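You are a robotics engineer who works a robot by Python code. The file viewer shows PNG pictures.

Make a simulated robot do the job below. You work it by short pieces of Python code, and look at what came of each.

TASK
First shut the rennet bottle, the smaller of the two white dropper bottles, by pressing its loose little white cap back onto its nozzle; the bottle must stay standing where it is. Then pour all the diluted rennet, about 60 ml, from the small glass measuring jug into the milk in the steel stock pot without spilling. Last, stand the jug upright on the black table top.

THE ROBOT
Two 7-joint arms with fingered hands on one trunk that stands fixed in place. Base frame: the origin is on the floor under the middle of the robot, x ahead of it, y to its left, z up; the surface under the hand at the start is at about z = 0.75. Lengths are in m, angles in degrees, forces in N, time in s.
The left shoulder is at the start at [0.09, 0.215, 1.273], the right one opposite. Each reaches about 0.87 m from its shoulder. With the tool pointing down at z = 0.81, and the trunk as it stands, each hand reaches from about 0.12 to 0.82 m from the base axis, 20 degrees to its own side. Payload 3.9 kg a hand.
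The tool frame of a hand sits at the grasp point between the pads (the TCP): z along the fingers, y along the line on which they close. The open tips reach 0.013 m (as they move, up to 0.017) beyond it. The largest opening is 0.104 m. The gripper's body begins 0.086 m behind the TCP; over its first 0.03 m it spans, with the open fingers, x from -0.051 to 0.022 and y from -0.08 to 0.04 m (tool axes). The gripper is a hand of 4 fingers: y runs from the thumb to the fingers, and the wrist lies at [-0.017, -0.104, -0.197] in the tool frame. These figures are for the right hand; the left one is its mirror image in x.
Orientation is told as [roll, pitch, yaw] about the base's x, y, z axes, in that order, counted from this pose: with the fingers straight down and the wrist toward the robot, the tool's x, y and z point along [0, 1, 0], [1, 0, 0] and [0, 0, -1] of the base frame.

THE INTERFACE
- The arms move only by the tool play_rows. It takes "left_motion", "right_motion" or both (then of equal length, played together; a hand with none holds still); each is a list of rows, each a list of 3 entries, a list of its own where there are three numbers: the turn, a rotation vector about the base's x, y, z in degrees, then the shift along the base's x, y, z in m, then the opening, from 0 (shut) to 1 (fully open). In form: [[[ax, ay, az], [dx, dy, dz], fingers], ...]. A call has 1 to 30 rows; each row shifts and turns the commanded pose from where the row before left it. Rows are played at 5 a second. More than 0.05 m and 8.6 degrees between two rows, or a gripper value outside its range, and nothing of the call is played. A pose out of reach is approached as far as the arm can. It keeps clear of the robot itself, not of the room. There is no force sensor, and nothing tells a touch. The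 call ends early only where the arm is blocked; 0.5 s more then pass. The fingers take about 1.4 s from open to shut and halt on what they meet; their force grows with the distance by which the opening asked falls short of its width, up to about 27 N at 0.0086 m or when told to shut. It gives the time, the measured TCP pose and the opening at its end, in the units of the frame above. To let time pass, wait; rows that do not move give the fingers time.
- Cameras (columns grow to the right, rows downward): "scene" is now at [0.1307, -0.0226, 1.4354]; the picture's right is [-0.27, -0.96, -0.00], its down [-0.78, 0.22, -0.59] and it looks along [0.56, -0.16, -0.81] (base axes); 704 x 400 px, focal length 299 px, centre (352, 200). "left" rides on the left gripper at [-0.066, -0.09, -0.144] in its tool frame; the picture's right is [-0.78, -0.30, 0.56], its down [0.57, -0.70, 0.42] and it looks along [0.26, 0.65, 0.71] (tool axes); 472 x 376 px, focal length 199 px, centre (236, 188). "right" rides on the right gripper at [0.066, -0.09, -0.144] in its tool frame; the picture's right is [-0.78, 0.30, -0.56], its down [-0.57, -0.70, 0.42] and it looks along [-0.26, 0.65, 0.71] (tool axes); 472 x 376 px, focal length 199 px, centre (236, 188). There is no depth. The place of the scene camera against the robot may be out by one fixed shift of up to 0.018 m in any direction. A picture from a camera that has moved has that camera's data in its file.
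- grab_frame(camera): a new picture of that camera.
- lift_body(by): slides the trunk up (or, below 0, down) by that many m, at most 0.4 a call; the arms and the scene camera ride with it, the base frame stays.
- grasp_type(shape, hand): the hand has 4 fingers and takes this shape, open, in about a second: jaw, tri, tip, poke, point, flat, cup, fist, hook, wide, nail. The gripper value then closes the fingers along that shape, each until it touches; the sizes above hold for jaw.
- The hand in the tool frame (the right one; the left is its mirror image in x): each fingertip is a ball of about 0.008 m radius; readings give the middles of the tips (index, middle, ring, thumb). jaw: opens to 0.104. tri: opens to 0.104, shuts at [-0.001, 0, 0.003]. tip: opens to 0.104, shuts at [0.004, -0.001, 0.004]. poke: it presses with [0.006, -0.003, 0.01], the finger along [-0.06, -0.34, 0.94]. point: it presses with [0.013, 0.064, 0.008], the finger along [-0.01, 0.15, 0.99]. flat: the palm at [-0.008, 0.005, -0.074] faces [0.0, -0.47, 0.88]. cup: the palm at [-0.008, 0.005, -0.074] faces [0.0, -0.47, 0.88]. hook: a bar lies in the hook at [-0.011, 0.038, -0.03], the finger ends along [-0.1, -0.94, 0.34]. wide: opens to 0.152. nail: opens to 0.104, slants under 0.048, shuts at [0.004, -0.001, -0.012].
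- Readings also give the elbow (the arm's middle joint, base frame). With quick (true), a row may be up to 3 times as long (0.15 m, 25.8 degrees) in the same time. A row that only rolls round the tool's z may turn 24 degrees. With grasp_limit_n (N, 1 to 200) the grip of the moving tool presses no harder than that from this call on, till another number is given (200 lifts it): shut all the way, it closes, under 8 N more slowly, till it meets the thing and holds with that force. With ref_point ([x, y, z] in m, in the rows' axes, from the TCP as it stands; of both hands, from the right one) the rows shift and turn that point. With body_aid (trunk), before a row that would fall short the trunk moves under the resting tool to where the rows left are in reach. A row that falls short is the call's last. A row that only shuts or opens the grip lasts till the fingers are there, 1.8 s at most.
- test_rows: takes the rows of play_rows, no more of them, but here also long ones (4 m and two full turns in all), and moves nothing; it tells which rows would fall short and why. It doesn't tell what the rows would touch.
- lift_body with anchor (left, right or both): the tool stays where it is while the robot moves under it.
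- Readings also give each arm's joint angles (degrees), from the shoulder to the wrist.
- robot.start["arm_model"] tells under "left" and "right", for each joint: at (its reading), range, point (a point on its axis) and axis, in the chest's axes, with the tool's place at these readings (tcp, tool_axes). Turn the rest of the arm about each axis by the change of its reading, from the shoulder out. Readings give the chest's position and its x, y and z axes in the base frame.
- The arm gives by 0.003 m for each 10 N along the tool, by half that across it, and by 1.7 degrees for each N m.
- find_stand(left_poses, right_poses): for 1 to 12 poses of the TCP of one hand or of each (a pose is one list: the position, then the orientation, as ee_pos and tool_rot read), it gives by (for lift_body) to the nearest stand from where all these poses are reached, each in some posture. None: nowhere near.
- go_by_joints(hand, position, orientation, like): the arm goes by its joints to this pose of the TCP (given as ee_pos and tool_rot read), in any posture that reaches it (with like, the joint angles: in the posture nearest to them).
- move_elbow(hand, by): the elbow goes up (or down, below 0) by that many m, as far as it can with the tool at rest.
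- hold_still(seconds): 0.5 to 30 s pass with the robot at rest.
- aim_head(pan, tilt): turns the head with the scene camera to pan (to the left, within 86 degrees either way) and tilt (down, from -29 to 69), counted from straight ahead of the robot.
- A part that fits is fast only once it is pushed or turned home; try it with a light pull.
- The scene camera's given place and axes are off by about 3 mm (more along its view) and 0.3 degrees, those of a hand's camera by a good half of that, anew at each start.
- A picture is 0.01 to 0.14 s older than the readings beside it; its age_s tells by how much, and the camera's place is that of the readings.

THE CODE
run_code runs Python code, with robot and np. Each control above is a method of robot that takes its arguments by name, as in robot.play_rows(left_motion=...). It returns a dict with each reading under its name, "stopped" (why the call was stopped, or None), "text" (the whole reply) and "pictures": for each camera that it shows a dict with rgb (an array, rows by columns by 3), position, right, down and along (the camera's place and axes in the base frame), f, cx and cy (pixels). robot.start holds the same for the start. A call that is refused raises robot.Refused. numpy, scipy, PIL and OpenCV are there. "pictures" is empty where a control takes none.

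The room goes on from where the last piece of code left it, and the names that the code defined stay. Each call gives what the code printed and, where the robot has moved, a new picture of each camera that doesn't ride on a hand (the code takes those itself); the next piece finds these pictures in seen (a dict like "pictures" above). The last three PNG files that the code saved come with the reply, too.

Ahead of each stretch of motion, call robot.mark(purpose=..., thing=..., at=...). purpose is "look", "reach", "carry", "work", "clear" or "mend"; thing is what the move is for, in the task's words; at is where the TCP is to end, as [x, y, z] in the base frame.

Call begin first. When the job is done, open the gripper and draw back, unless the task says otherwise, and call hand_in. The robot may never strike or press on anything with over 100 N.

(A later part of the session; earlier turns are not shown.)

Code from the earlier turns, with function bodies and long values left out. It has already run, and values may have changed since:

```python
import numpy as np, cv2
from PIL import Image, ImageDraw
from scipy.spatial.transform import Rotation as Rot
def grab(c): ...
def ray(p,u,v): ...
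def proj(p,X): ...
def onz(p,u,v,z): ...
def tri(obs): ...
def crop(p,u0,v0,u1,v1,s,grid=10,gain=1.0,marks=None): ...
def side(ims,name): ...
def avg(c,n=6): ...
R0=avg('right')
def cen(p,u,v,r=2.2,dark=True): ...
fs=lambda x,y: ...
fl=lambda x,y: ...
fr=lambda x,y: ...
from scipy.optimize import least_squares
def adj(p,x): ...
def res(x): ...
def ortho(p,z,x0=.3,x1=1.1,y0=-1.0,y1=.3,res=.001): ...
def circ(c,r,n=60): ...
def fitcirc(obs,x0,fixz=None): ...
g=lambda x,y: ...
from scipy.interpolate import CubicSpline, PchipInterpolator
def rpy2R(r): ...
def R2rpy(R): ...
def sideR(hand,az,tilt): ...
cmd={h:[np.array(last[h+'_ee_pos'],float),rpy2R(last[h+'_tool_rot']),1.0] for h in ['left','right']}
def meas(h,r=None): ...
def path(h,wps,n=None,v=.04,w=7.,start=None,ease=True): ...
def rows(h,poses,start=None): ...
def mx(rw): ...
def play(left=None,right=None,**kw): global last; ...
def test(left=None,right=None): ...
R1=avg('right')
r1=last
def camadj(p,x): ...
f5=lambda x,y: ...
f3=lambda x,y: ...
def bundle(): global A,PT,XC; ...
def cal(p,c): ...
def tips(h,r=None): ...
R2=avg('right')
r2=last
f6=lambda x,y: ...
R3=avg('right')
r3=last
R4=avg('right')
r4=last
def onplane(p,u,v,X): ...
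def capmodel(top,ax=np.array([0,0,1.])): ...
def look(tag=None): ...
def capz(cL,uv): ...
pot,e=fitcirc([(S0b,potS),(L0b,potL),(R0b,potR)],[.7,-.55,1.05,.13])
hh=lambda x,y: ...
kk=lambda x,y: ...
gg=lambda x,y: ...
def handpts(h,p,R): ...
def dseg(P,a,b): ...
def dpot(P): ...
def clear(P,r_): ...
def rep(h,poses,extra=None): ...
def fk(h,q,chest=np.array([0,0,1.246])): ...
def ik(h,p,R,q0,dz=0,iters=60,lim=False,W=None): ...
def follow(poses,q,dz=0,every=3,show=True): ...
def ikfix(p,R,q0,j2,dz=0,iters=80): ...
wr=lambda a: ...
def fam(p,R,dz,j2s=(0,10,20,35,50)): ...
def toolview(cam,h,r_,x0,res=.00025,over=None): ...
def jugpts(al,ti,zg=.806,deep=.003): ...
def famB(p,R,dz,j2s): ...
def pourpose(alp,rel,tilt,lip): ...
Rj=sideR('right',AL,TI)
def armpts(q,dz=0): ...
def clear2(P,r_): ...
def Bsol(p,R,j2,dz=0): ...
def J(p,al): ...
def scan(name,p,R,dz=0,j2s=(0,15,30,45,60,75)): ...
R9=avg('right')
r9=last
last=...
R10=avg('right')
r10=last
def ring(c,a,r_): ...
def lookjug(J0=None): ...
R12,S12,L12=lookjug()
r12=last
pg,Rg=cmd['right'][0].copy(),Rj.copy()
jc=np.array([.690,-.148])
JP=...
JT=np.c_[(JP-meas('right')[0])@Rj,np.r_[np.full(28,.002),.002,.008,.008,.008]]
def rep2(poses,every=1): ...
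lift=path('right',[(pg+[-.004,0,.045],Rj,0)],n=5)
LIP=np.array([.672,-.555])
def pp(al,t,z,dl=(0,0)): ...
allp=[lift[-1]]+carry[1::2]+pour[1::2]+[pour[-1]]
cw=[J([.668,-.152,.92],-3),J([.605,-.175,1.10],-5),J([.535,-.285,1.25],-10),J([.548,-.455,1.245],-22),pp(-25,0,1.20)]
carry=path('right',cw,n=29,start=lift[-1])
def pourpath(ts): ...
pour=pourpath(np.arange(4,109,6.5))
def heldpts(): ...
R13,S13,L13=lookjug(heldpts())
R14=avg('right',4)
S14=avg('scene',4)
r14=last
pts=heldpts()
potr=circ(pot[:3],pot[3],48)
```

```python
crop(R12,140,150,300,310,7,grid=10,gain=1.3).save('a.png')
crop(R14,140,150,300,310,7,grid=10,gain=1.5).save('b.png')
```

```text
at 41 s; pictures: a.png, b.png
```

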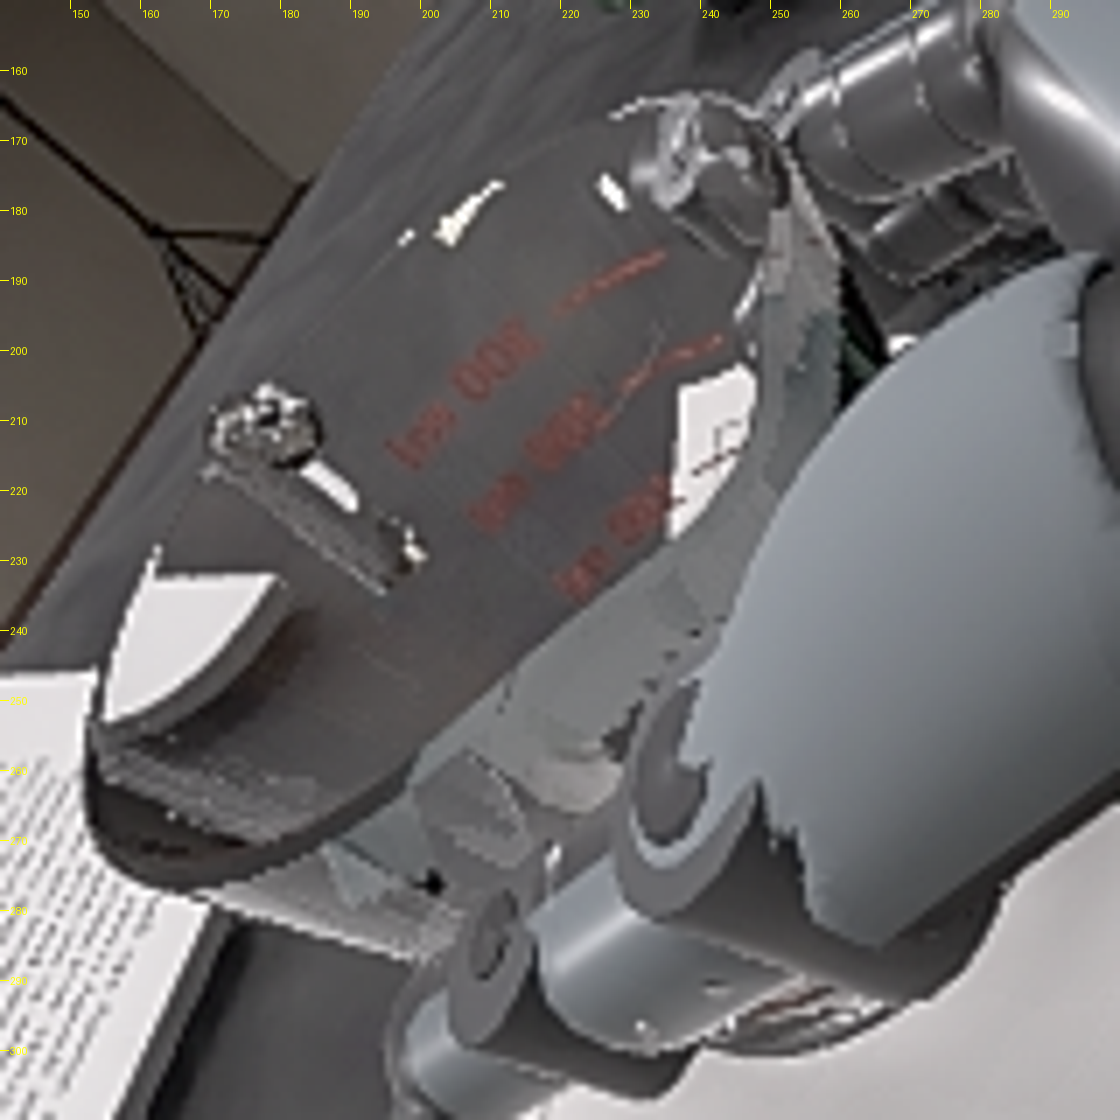

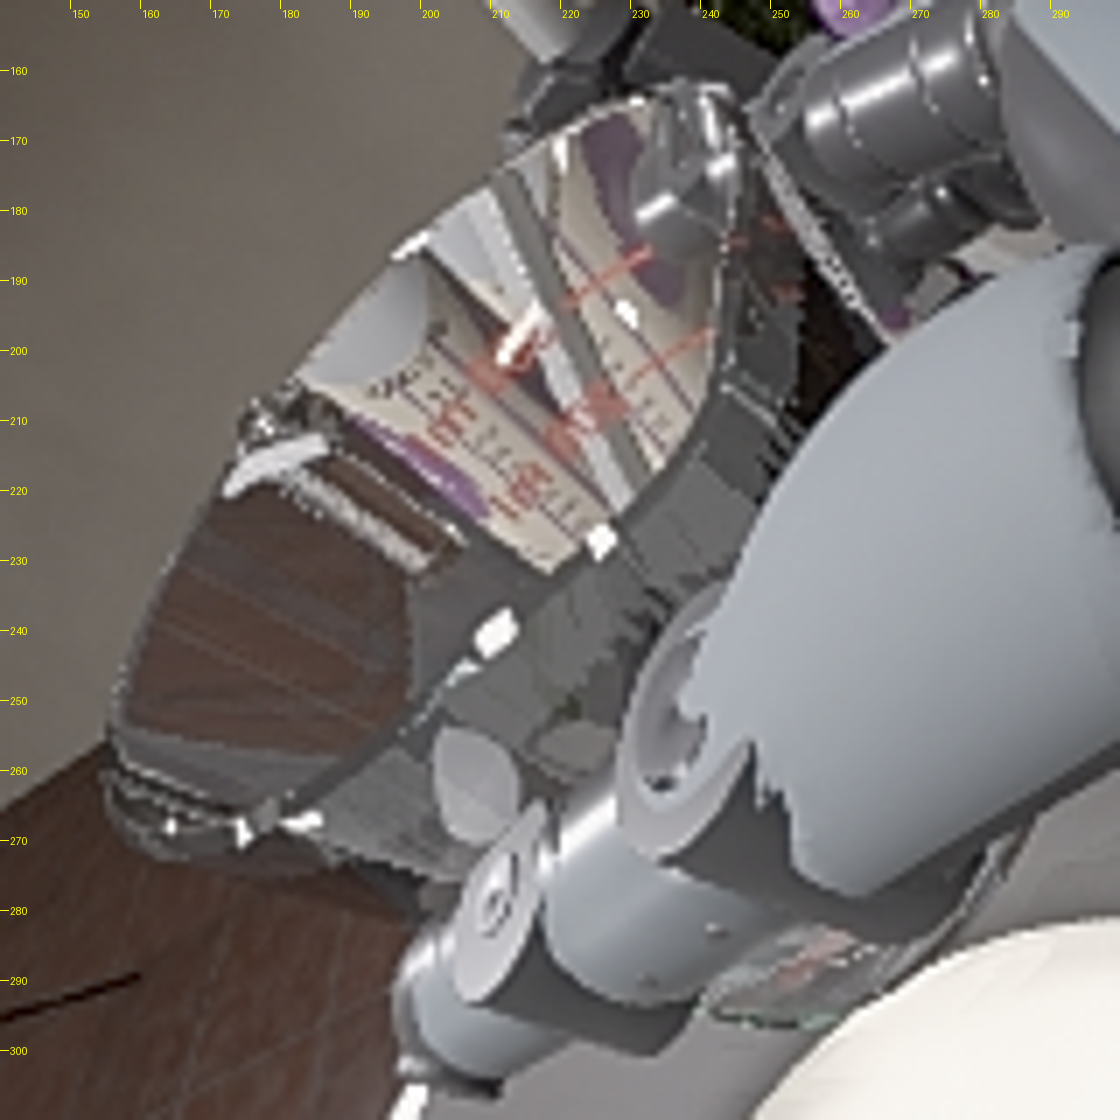

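```python
f7=lambda L:np.array([(140+x/7,150+y/7) for x,y in L])
# camera in the tool frame (fixed): mean over readings
def camtool(im,r_):
    c=cal(im,'right');p,R=meas('right',r_);return np.r_[(c['position']-p)@R,c['right']@R,c['down']@R,c['along']@R]
ct_=np.mean([camtool(*a) for a in [(R0,robot.start),(R1,r1),(R2,r2),(R3,r3),(R4,r4),(R9,r9),(R10,r10),(R12,r12),(R14,r14)]],0)
CT=dict(position=ct_[:3],right=ct_[3:6],down=ct_[6:9],along=ct_[9:],f=198.6,cx=236.,cy=188.)
print(ct_[:3])
# jug frame = base axes at the grip; origin on the axis at TCP height
def jug2tool(P,x): return (P@Rot.from_rotvec(x[3:]).as_matrix().T+x[:3])@Rj
rimM=circ([0,0,.0345],.0555,720);baseM=circ([0,0,-.049],.037,720)
def fitjug(rim,base,marks=None,M=None,x0=None):
    def f(x):
        r=[]
        for mod,ob in [(rimM,rim),(baseM,base)]:
            uv=proj(CT,jug2tool(mod,x));tn=np.roll(uv,-1,0)-np.roll(uv,1,0);nn=np.c_[tn[:,1],-tn[:,0]];nn/=np.linalg.norm(nn,axis=1)[:,None]
            for o in ob:
                i=np.argmin(np.linalg.norm(uv-o,axis=1));r.append((o-uv[i])@nn[i]/.5)
        if M is not None: r+=list(((proj(CT,jug2tool(M,x))-marks)/.6).ravel())
        r+=list((x[:3]-[.005,0,0])/.004)+list(x[3:]/np.radians([2,2,3] if M is None else [6,6,6]))
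        return np.array(r)
    s=least_squares(f,np.array([.005,0,0,0,0,0.]),diff_step=None,x_scale=[.001]*3+[.02]*3)
    print('jug mm',(s.x[:3]*1000).round(1),'deg',np.degrees(s.x[3:]).round(1),'rms',np.sqrt(np.mean(s.fun**2)).round(2));return s.x
x12=fitjug(f7([(700,95),(620,110),(500,178),(405,238),(156,550),(92,690),(85,780),(105,850),(180,890),(270,872)]),f7([(710,1048),(780,1056),(860,1030),(1005,890)]))
mk12=f7([(665,252),(555,315),(725,342),(422,555)]);M=[]
for i,o in enumerate(mk12):
    o0,d=ray(CT,*o);ts=np.linspace(.15,.32,2000);Q=((o0+ts[:,None]*d)@Rj.T-x12[:3])@Rot.from_rotvec(x12[3:]).as_matrix()
    rr=np.hypot(Q[:,0],Q[:,1])-(.0475+.206*Q[:,2] if i<3 else .085);k_=np.where((rr[:-1]<0)&(rr[1:]>=0))[0][-1];M.append(Q[k_])
M=np.array(M);print(M)
x14=fitjug(f7([(690,80),(640,96),(570,124),(500,165),(400,248),(300,368),(200,520),(130,650),(103,760),(112,820),(160,858)]),f7([(710,1018),(790,1028),(870,998),(950,935),(1000,865)]),f7([(650,250),(565,302),(715,330),(460,545)]),M)
crop(R14,140,150,300,310,7,grid=10,gain=1.5,marks=proj(CT,jug2tool(np.r_[rimM[::12],baseM[::12],M],x14))).save('b.png')
```

```text
[ 0.0657 -0.0893 -0.1433]
jug mm [ 7.7  3.8 -1.5] deg [ 0.2 -1.5  0. ] rms 1.02
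[[-0.0027 -0.0501  0.0132]
 [ 0.0193 -0.0461  0.0125]
 [-0.0026 -0.0466 -0.0036]
 [ 0.0774 -0.0349 -0.0191]]
jug mm [10.6  0.2 -2. ] deg [-0.1  3.3 -1.6] rms 1.42
at 41 s; pictures: b.png
```

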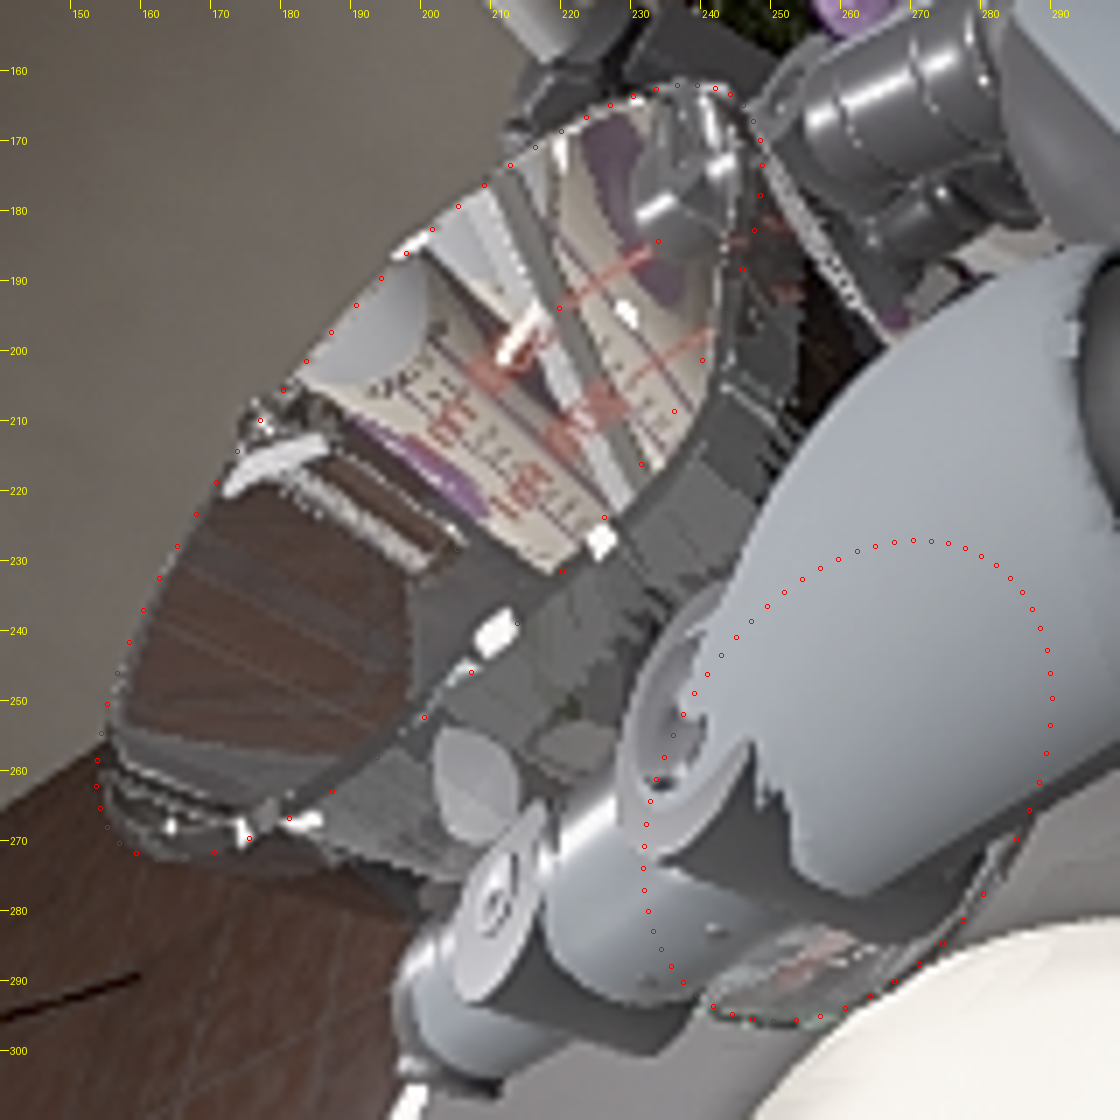

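```python
r=robot.hold_still(seconds=1.5);last=r;print(r['right_fingertips'],r['right_width'],r['clock'])
R15=avg('right',6)
a=R14['rgb'][150:310,140:300].astype(float);b=R15['rgb'][150:310,140:300].astype(float)
for nm,(u0,v0,u1,v1) in dict(rimL=(150,245,175,278),marks=(215,180,245,205),base=(240,283,280,300),handle=(170,200,210,236)).items():
    A_=R14['rgb'][v0:v1,u0:u1].mean(2).astype('f');B_=R15['rgb'][v0:v1,u0:u1].mean(2).astype('f')
    w=np.eye(2,3,dtype='f');_,w=cv2.findTransformECC(A_,B_,w,cv2.MOTION_TRANSLATION,(3,100,1e-5),None,1);print(nm,w[:,2])
Image.fromarray((np.abs(a-b)*4).clip(0,255).astype(np.uint8)).resize((800,800),Image.NEAREST).save('a.png')
```

```text
[[0.0117, 0.0576, 0.0031], [-0.0113, 0.052, 0.0052], [-0.0345, 0.0485, 0.0002], [0.0007, -0.0524, 0.0034]] 0.0933 42.0
rimL [-0.2167 -0.7101]
marks [-0.1738  0.5511]
base [0.3222 0.082 ]
handle [1.2955 1.524 ]
at 42 s; pictures: scene, a.png
```

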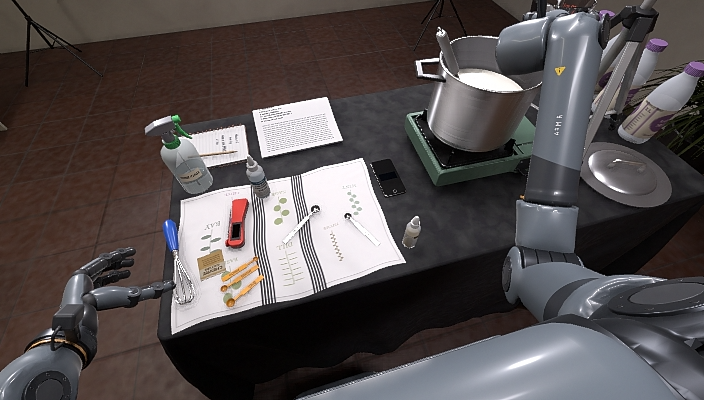

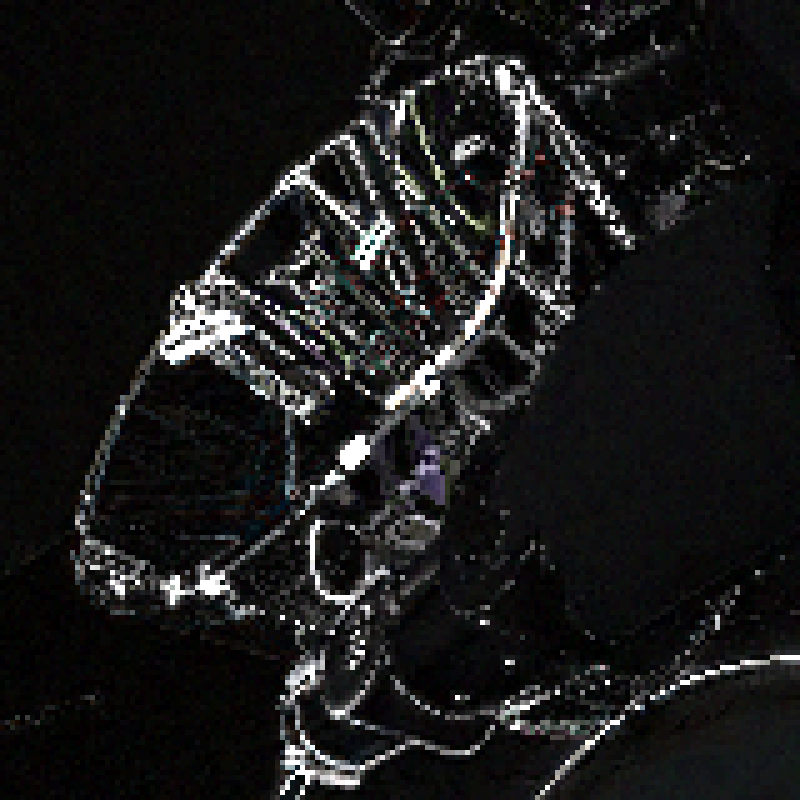

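```python
side([crop(R14,145,155,290,305,5,grid=10,gain=1.5),crop(R15,145,155,290,305,5,grid=10,gain=1.5)],'a.png')
crop(R15,140,150,300,310,7,grid=10,gain=1.5,marks=proj(CT,jug2tool(np.r_[rimM[::12],baseM[::12],M],x14))).save('b.png')
crop(R13,140,150,300,310,7,grid=10,gain=1.5,marks=proj(CT,jug2tool(np.r_[rimM[::12],baseM[::12],M],x12))).save('c.png')
```

```text
at 42 s; pictures: a.png, b.png, c.png
```

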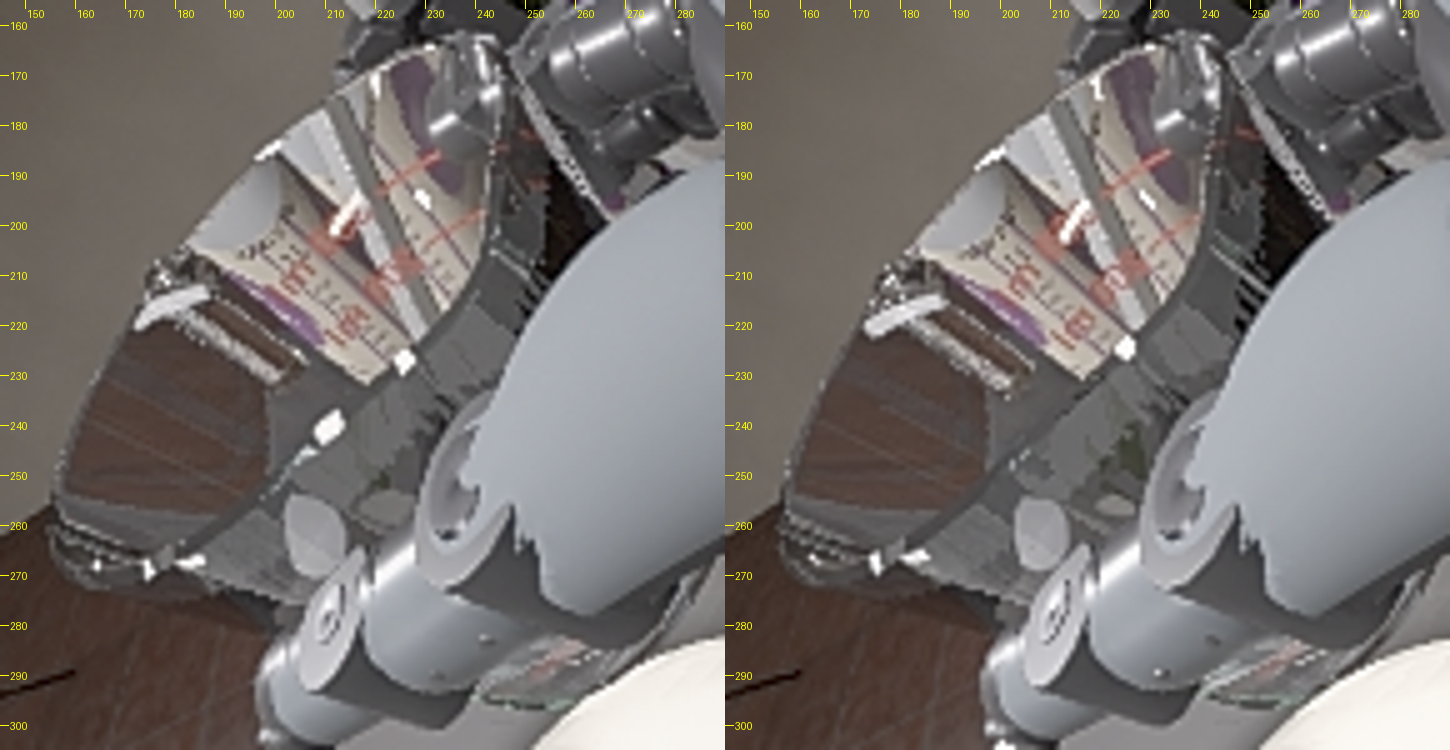

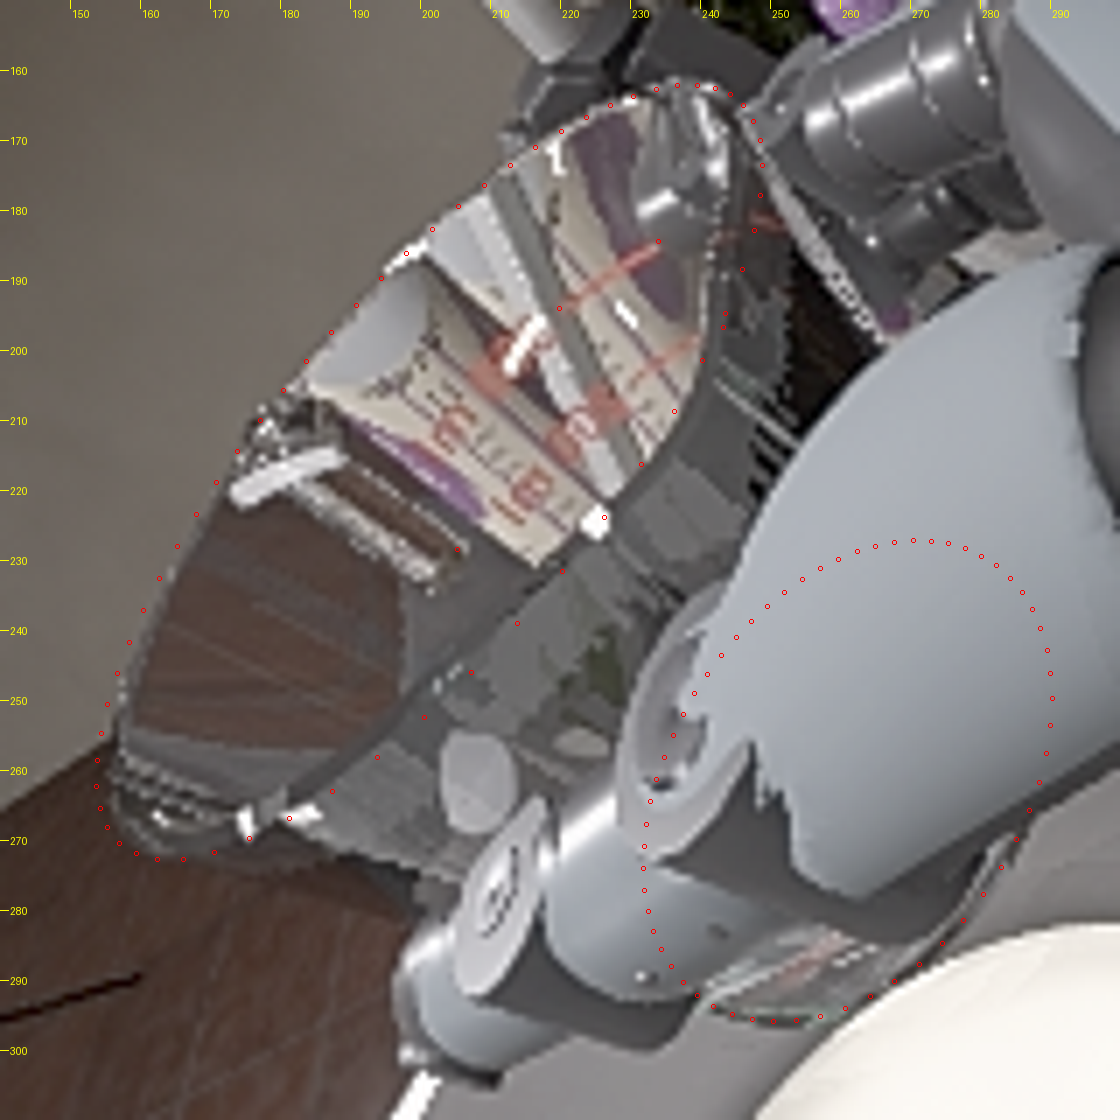

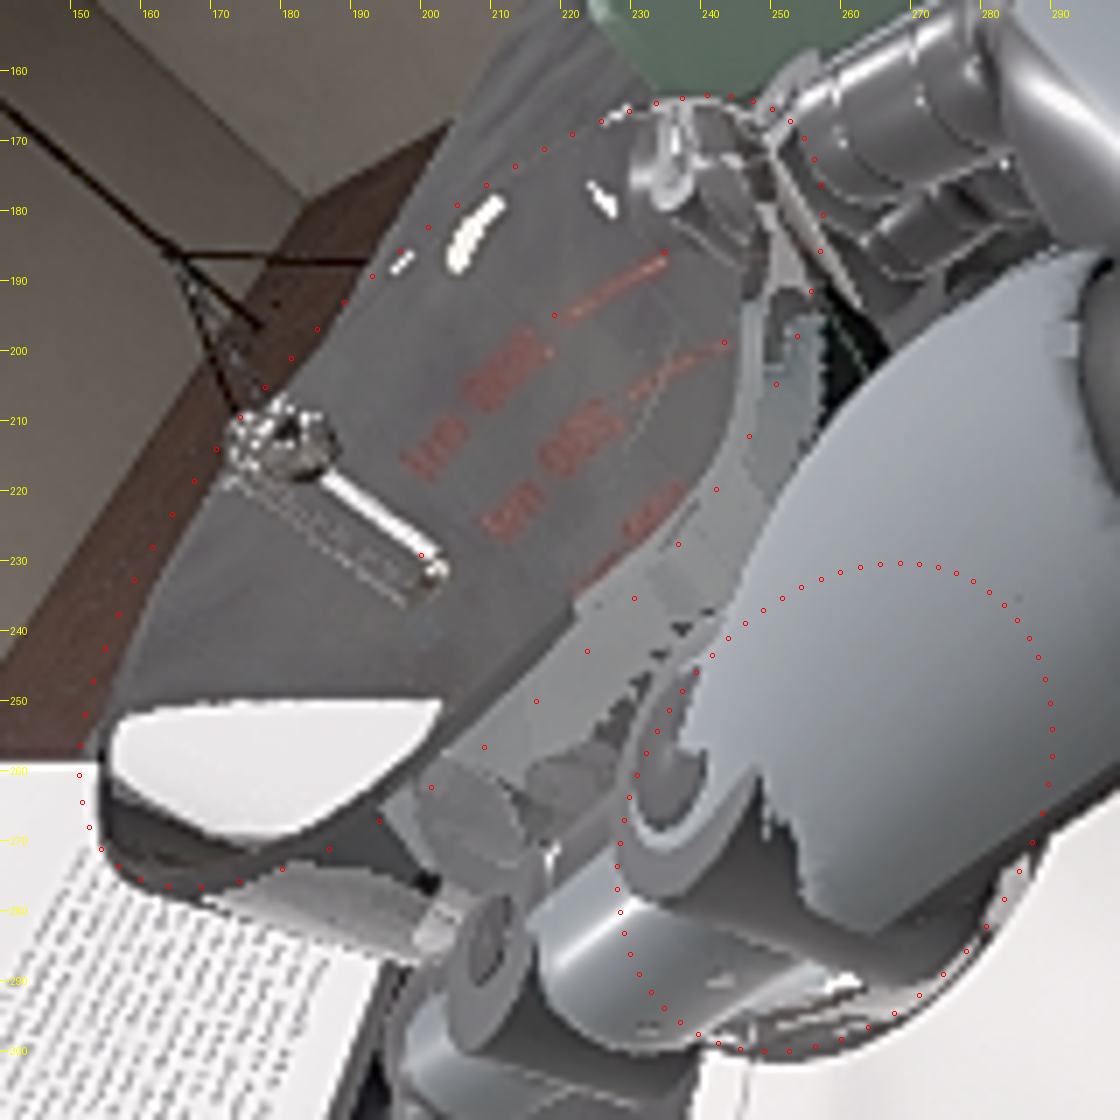

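```python
LIP=np.array([.673,-.549])
ts=[3,9,15.5,22,28.5,35,41,46,50,53,56,59,62,65,68,71,74.5,78,82,87,92,97,102,106,108,108,108,108,108,108]
pour=pourpath(ts)
print(mx(rows('right',pour)));rep2(pour,4)
t_=robot.test_rows(right_motion=rows('right',pour))['text'];print(t_)
assert 'every row is in reach' in t_
robot.mark(purpose='work',thing='pour the diluted rennet into the milk in the stock pot',at=pour[-1][0].round(4).tolist())
r=play(right=pour)
R16=avg('right',4);S16=avg('scene',4);r16=last
crop(R16,0,0,472,376,3,grid=20,gain=1.3).save('a.png')
crop(R16,140,150,300,310,7,grid=10,gain=1.3,marks=proj(CT,jug2tool(np.r_[rimM[::12],baseM[::12],M],x14))).save('b.png')
crop(S16,400,0,640,160,5,grid=20,gain=1.3).save('c.png')
```

```text
(30, np.float64(6.718418462703853), np.float64(0.005357580983988949))
0 [ 0.625 -0.582  1.164] bottle 0.300 pot 0.057 therm 0.100 phandle 0.159 table 0.356
4 [ 0.622 -0.591  1.15 ] bottle 0.287 pot 0.045 therm 0.084 phandle 0.155 table 0.330
8 [ 0.629 -0.593  1.141] bottle 0.277 pot 0.032 therm 0.061 phandle 0.135 table 0.322
12 [ 0.635 -0.591  1.14 ] bottle 0.274 pot 0.030 therm 0.051 phandle 0.115 table 0.325
16 [ 0.642 -0.586  1.142] bottle 0.271 pot 0.035 therm 0.044 phandle 0.097 table 0.328
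20 [ 0.653 -0.574  1.147] bottle 0.266 pot 0.049 therm 0.040 phandle 0.076 table 0.331
24 [ 0.663 -0.56   1.15 ] bottle 0.259 pot 0.033 therm 0.042 phandle 0.062 table 0.318
28 [ 0.663 -0.56   1.15 ] bottle 0.259 pot 0.033 therm 0.042 phandle 0.062 table 0.318
29 [ 0.663 -0.56   1.15 ] bottle 0.259 pot 0.033 therm 0.042 phandle 0.062 table 0.318
every row is in reach
right fingertips at the last pose, as now bent (base frame): [[0.703, -0.554, 1.192], [0.687, -0.571, 1.196], [0.667, -0.583, 1.204], [0.636, -0.563, 1.105]]
stopped: None
clock: 48.2
left_ee_pos: [0.4021, 0.2494, 0.9599]
left_tool_rot: [-50.0, 0.0, 45.1]
left_width: 0.0837
left_shape: jaw
left_fingertips: [[-0.0106, 0.0487, 0.0032], [0.0109, 0.0483, 0.0041], [0.0339, 0.0499, 0.0009], [-0.0004, -0.0495, 0.0031]]
left_joint angles: [-45.1, 13.8, 14.6, 139.9, -141.3, 40.5, -132.6]
left_elbow: [-0.1265, 0.2793, 1.038]
right_ee_pos: [0.6636, -0.5602, 1.1505]
right_tool_rot: [-48.7, -57.4, 0.7]
right_width: 0.0913
right_shape: wide
right_fingertips: [[0.0122, 0.0551, 0.0037], [-0.0113, 0.0513, 0.0039], [-0.0345, 0.0485, 0.0002], [-0.0034, -0.0527, 0.0031]]
right_joint angles: [9.8, 60.8, 1.8, 101.8, 150.7, 48.4, -125.4]
right_elbow: [0.1415, -0.4718, 1.1137]
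right joints allow a turn about the tool's z of: [300.0, -10.0]
trunk travel left (down, up): [-0.7, 0.24]
chest position: [-0.0, 0.0002, 1.2464]
chest axes: [[1.0, 0.0, -0.0005], [0.0, 1.0, 0.0005], [0.0005, -0.0005, 1.0]]
head pan, tilt: [-15.5, 54.1]
left err [ 0.0021 -0.0006 -0.0001] [-0.  -0.   0.1]
right err [0.001  0.0001 0.0008] [-0.   -0.29 -0.14]
at 48 s; pictures: scene, a.png, b.png, c.png
```

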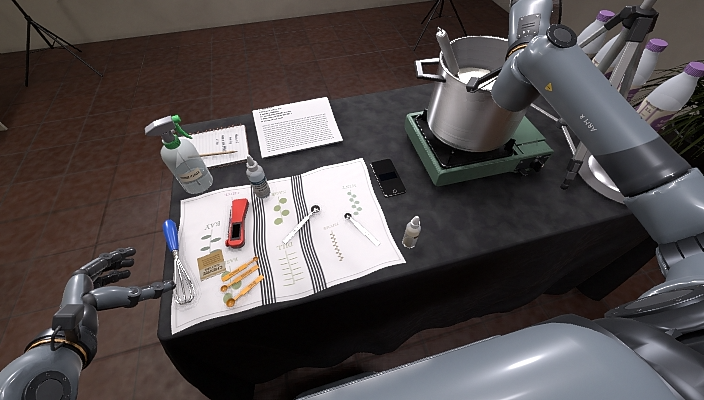

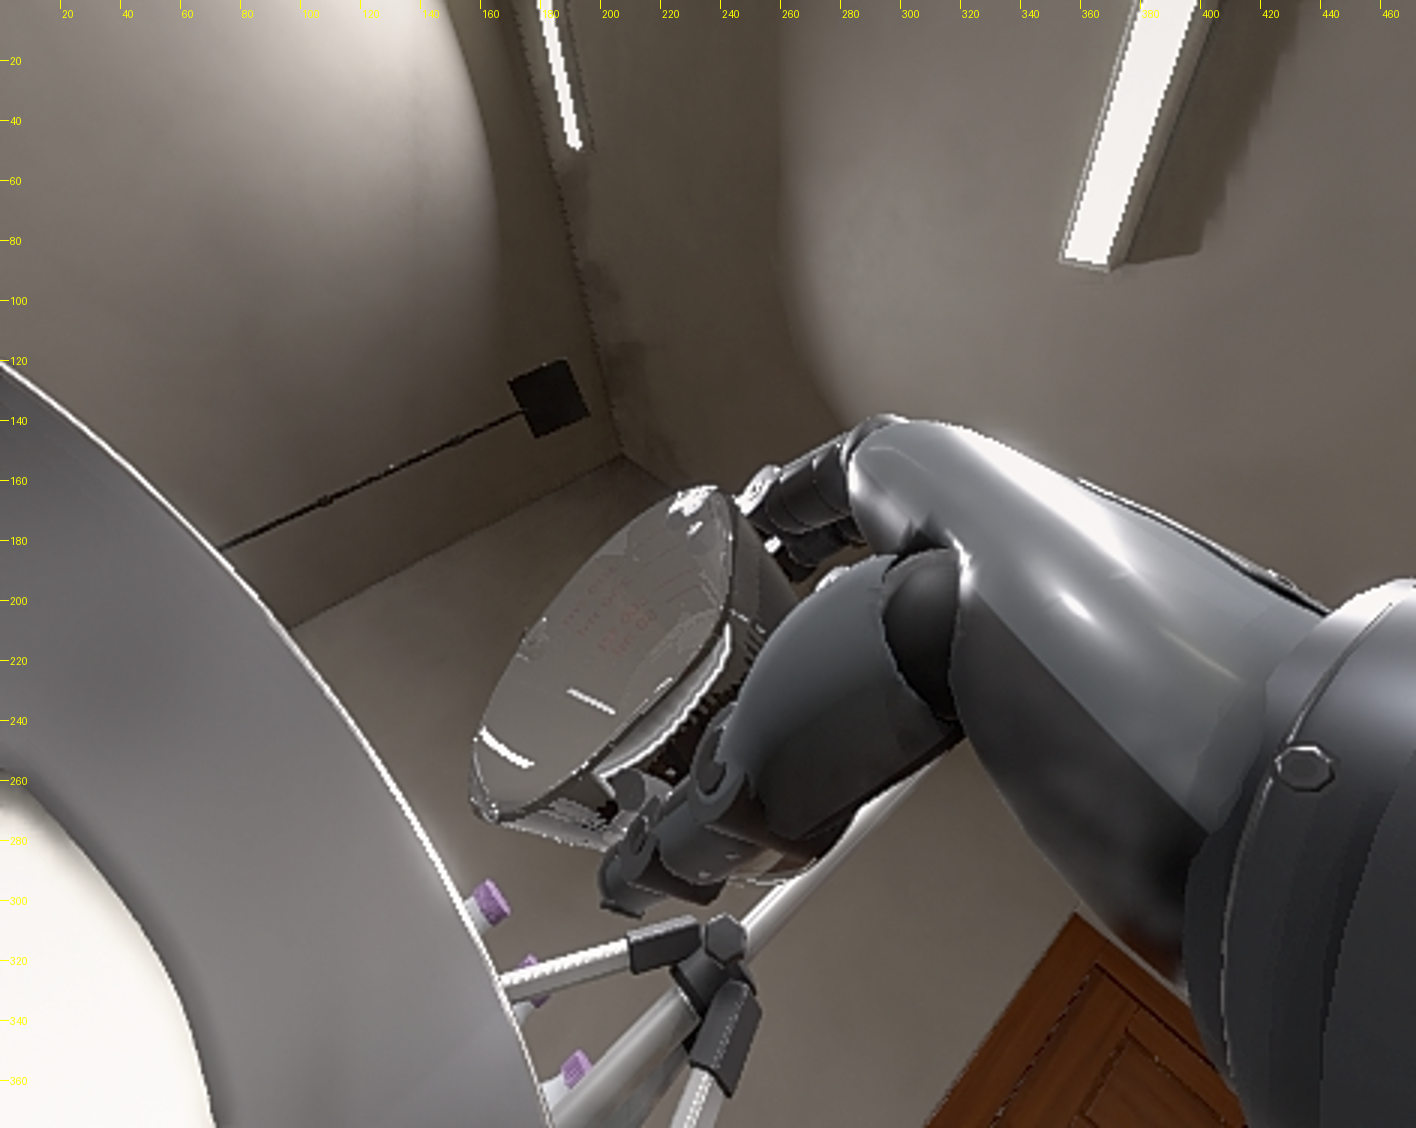

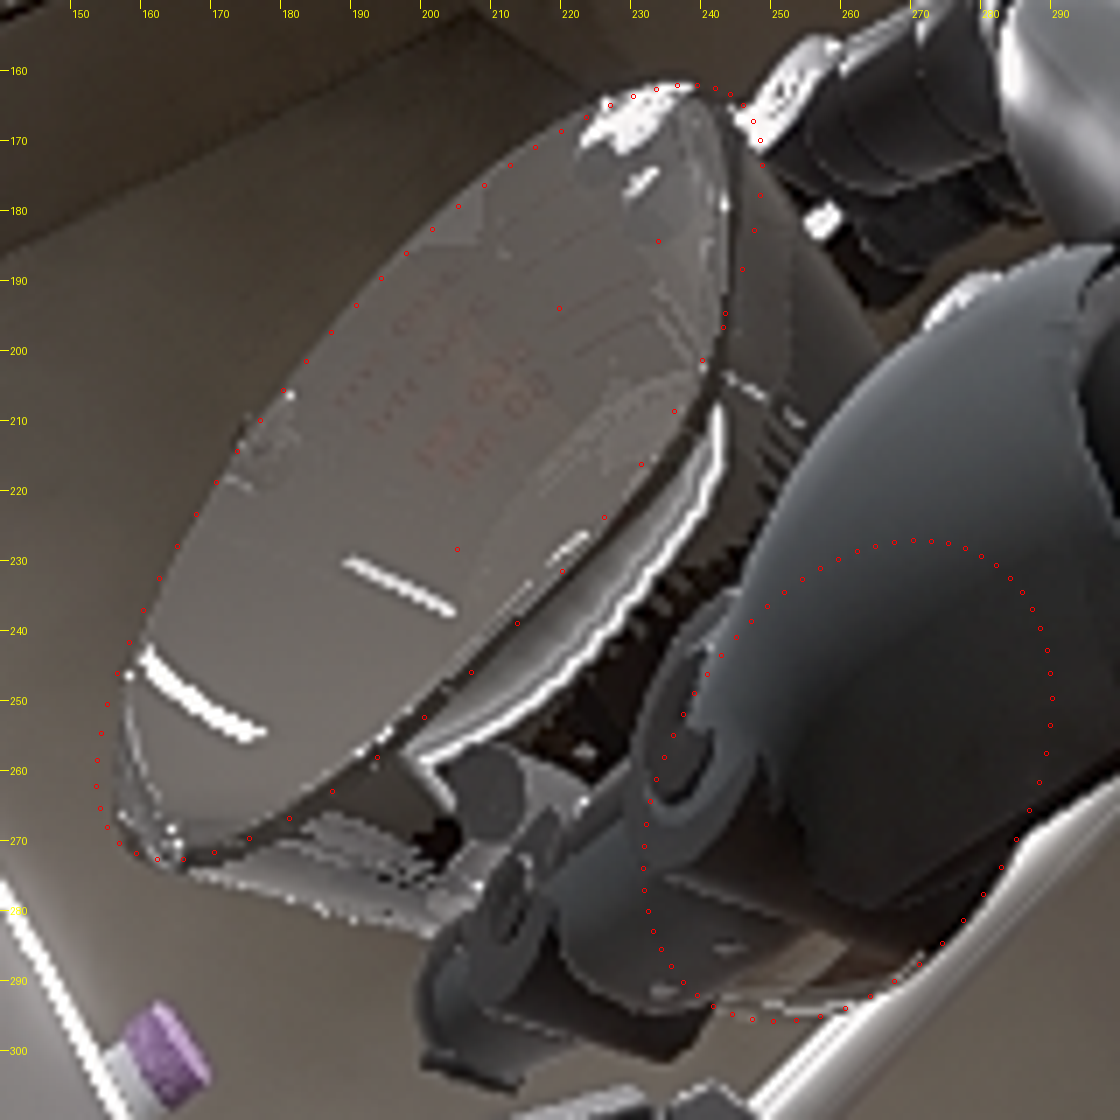

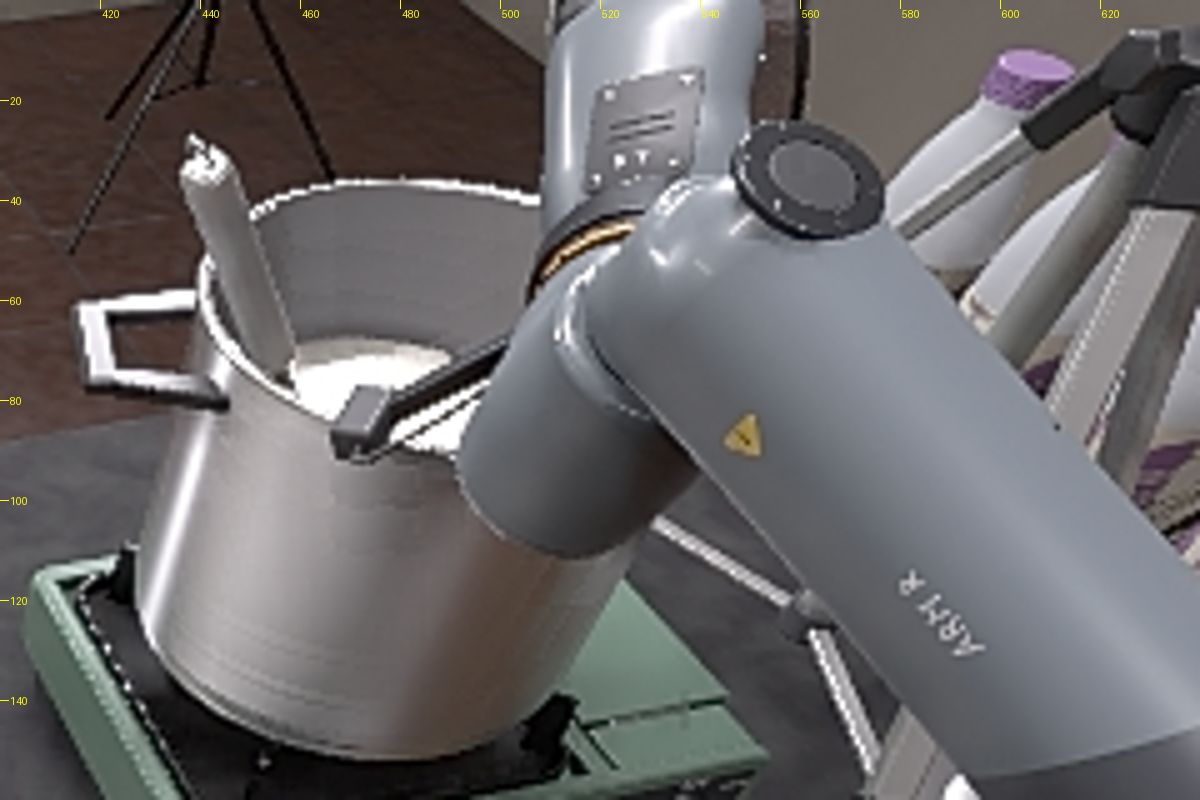

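```python
back=pourpath([105,99,91.5,84,76,68,60,52])
Rd=sideR('right',-20,10);uD=np.array([np.cos(np.radians(-20)),np.sin(np.radians(-20)),0])
setC=np.array([.449,-.507,.7515]);gd=setC-uD*.011+[0,0,.053]
w1=pp(-19,28,1.165,(-.045,-.005));w2=(np.array([.49,-.55,1.15]),sideR('right',-25,11),0.);w3=(np.array([.44,-.51,1.04]),sideR('right',-24,10),0.);w4=(gd+[0,0,.025],Rd,0.)
def path2(h,wps,n,start):
    # no ease-in: continues a running motion
    W=[start]+list(wps);Pp=np.array([q[0] for q in W]);Rs=Rot.from_matrix([q[1] for q in W])
    seg=[max(np.linalg.norm(Pp[i+1]-Pp[i])/.036,np.degrees((Rs[i+1]*Rs[i].inv()).magnitude())/6.5) for i in range(len(W)-1)]
    s=np.r_[0,np.cumsum(seg)];t=(np.arange(n)+.5)/n;sp=np.sin(np.pi/2*np.minimum(1,(1-t)/.25));u=np.cumsum(sp)/sp.sum()*s[-1];u[-1]=s[-1]
    rv=np.array([(r_*Rs[0].inv()).as_rotvec() for r_ in Rs]);Rr_=(Rot.from_rotvec(PchipInterpolator(s,rv)(u))*Rs[0]).as_matrix()
    return [[p,R,0.] for p,R in zip(PchipInterpolator(s,Pp)(u),Rr_)]
ret=back+path2('right',[w1,w2,w3,w4],22,back[-1])
JT[:,:3]=jug2tool(np.r_[circ([0,0,.0345],.0555,16),circ([0,0,-.05],.037,12),[[-.061,.022,.036],[.085,-.033,.016],[.085,-.033,-.02],[.065,-.025,.03]]],x14)
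print(mx(rows('right',ret)));rep2(ret[6:],1)
t_=robot.test_rows(right_motion=rows('right',ret))['text'];print(t_)
```

```text
(30, np.float64(8.255599119385582), np.float64(0.03815837581711255))
0 [ 0.634 -0.592  1.14 ] bottle 0.274 pot 0.027 therm 0.053 phandle 0.118 table 0.323
1 [ 0.63  -0.593  1.14 ] bottle 0.276 pot 0.027 therm 0.059 phandle 0.131 table 0.320
2 [ 0.619 -0.595  1.148] bottle 0.284 pot 0.031 therm 0.072 phandle 0.150 table 0.327
3 [ 0.608 -0.596  1.154] bottle 0.291 pot 0.035 therm 0.087 phandle 0.169 table 0.332
4 [ 0.595 -0.596  1.159] bottle 0.295 pot 0.037 therm 0.103 phandle 0.181 table 0.337
5 [ 0.581 -0.596  1.161] bottle 0.297 pot 0.038 therm 0.119 phandle 0.188 table 0.340
6 [ 0.567 -0.595  1.161] bottle 0.296 pot 0.038 therm 0.137 phandle 0.190 table 0.341
7 [ 0.55  -0.588  1.16 ] bottle 0.291 pot 0.039 therm 0.149 phandle 0.191 table 0.343
8 [ 0.532 -0.578  1.158] bottle 0.284 pot 0.041 therm 0.150 phandle 0.190 table 0.345
9 [ 0.514 -0.566  1.155] bottle 0.277 pot 0.043 therm 0.153 phandle 0.191 table 0.346
10 [ 0.497 -0.555  1.152] bottle 0.272 pot 0.046 therm 0.156 phandle 0.191 table 0.345
11 [ 0.482 -0.544  1.145] bottle 0.264 pot 0.048 therm 0.160 phandle 0.190 table 0.338
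12 [ 0.465 -0.532  1.122] bottle 0.244 pot 0.049 therm 0.164 phandle 0.184 table 0.315
13 [ 0.45  -0.52   1.089] bottle 0.217 pot 0.039 therm 0.167 phandle 0.179 table 0.282
14 [ 0.441 -0.512  1.054] bottle 0.189 pot 0.044 therm 0.165 phandle 0.177 table 0.247
15 [ 0.44  -0.509  1.023] bottle 0.165 pot 0.044 therm 0.162 phandle 0.175 table 0.217
16 [ 0.439 -0.507  0.993] bottle 0.143 pot 0.043 therm 0.159 phandle 0.174 table 0.186
17 [ 0.439 -0.506  0.962] bottle 0.124 pot 0.042 therm 0.159 phandle 0.178 table 0.155
18 [ 0.439 -0.505  0.93 ] bottle 0.108 pot 0.042 therm 0.162 phandle 0.187 table 0.123
19 [ 0.439 -0.504  0.899] bottle 0.097 pot 0.041 therm 0.171 phandle 0.201 table 0.092
20 [ 0.439 -0.503  0.871] bottle 0.092 pot 0.040 therm 0.183 phandle 0.216 table 0.064
21 [ 0.439 -0.503  0.849] bottle 0.092 pot 0.039 therm 0.195 phandle 0.230 table 0.042
22 [ 0.439 -0.503  0.834] bottle 0.093 pot 0.039 therm 0.203 phandle 0.239 table 0.028
23 [ 0.439 -0.503  0.83 ] bottle 0.094 pot 0.039 therm 0.206 phandle 0.243 table 0.023
every row is in reach
right fingertips at the last pose, as now bent (base frame): [[0.425, -0.557, 0.841], [0.423, -0.553, 0.818], [0.417, -0.546, 0.796], [0.459, -0.455, 0.826]]
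at 48 s; pictures: scene
```

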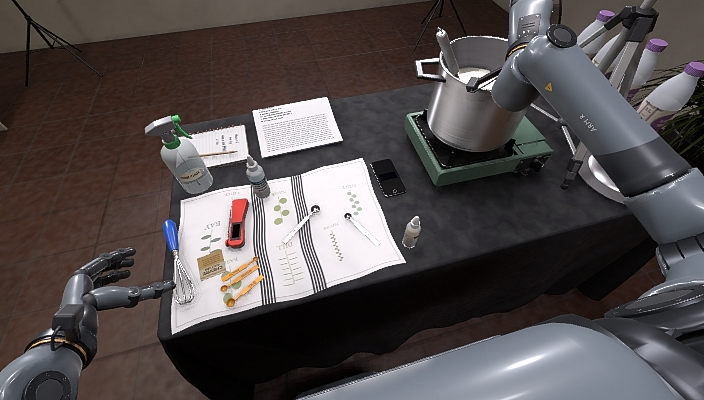

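```python
robot.mark(purpose='carry',thing='empty glass measuring jug to the black table top',at=gd.round(4).tolist())
r=play(right=ret)
R17=avg('right',4);S17=avg('scene',4);r17=last
crop(R17,140,150,300,310,7,grid=10,gain=1.5,marks=proj(CT,jug2tool(np.r_[rimM[::12],baseM[::12],M],x14))).save('a.png')
crop(S17,400,120,600,280,6,grid=20,gain=1.4,marks=proj(cal(S17,'scene'),heldpts())).save('b.png')
```

```text
stopped: None
clock: 54.8
left_ee_pos: [0.4019, 0.2492, 0.96]
left_tool_rot: [-50.0, 0.0, 45.1]
left_width: 0.0837
left_shape: jaw
left_fingertips: [[-0.0106, 0.0487, 0.0032], [0.0109, 0.0483, 0.0041], [0.0339, 0.0499, 0.0009], [-0.0004, -0.0495, 0.0031]]
left_joint angles: [-45.2, 13.8, 14.5, 139.9, -141.4, 40.4, -132.6]
left_elbow: [-0.131, 0.2781, 1.0355]
right_ee_pos: [0.4371, -0.5026, 0.8292]
right_tool_rot: [79.8, 0.1, -109.8]
right_width: 0.0909
right_shape: wide
right_fingertips: [[0.0123, 0.0563, 0.0045], [-0.0113, 0.0513, 0.0039], [-0.0337, 0.0461, -0.0006], [-0.0019, -0.0515, 0.0028]]
right_joint angles: [-25.1, 13.1, 4.9, 105.6, 109.8, 48.2, -3.2]
right_elbow: [-0.0344, -0.2843, 0.9782]
right joints allow a turn about the tool's z of: [40.0, -360.0]
trunk travel left (down, up): [-0.7, 0.24]
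chest position: [-0.0002, 0.0004, 1.2469]
chest axes: [[1.0, 0.0, -0.0004], [0.0, 1.0, 0.0004], [0.0004, -0.0004, 1.0]]
head pan, tilt: [-15.5, 54.1]
left err [ 0.0019 -0.0008  0.    ] [-0.  -0.   0.1]
right err [-0.0016  0.0006 -0.0003] [0.16 0.15 0.2 ]
at 55 s; pictures: scene, a.png, b.png
```

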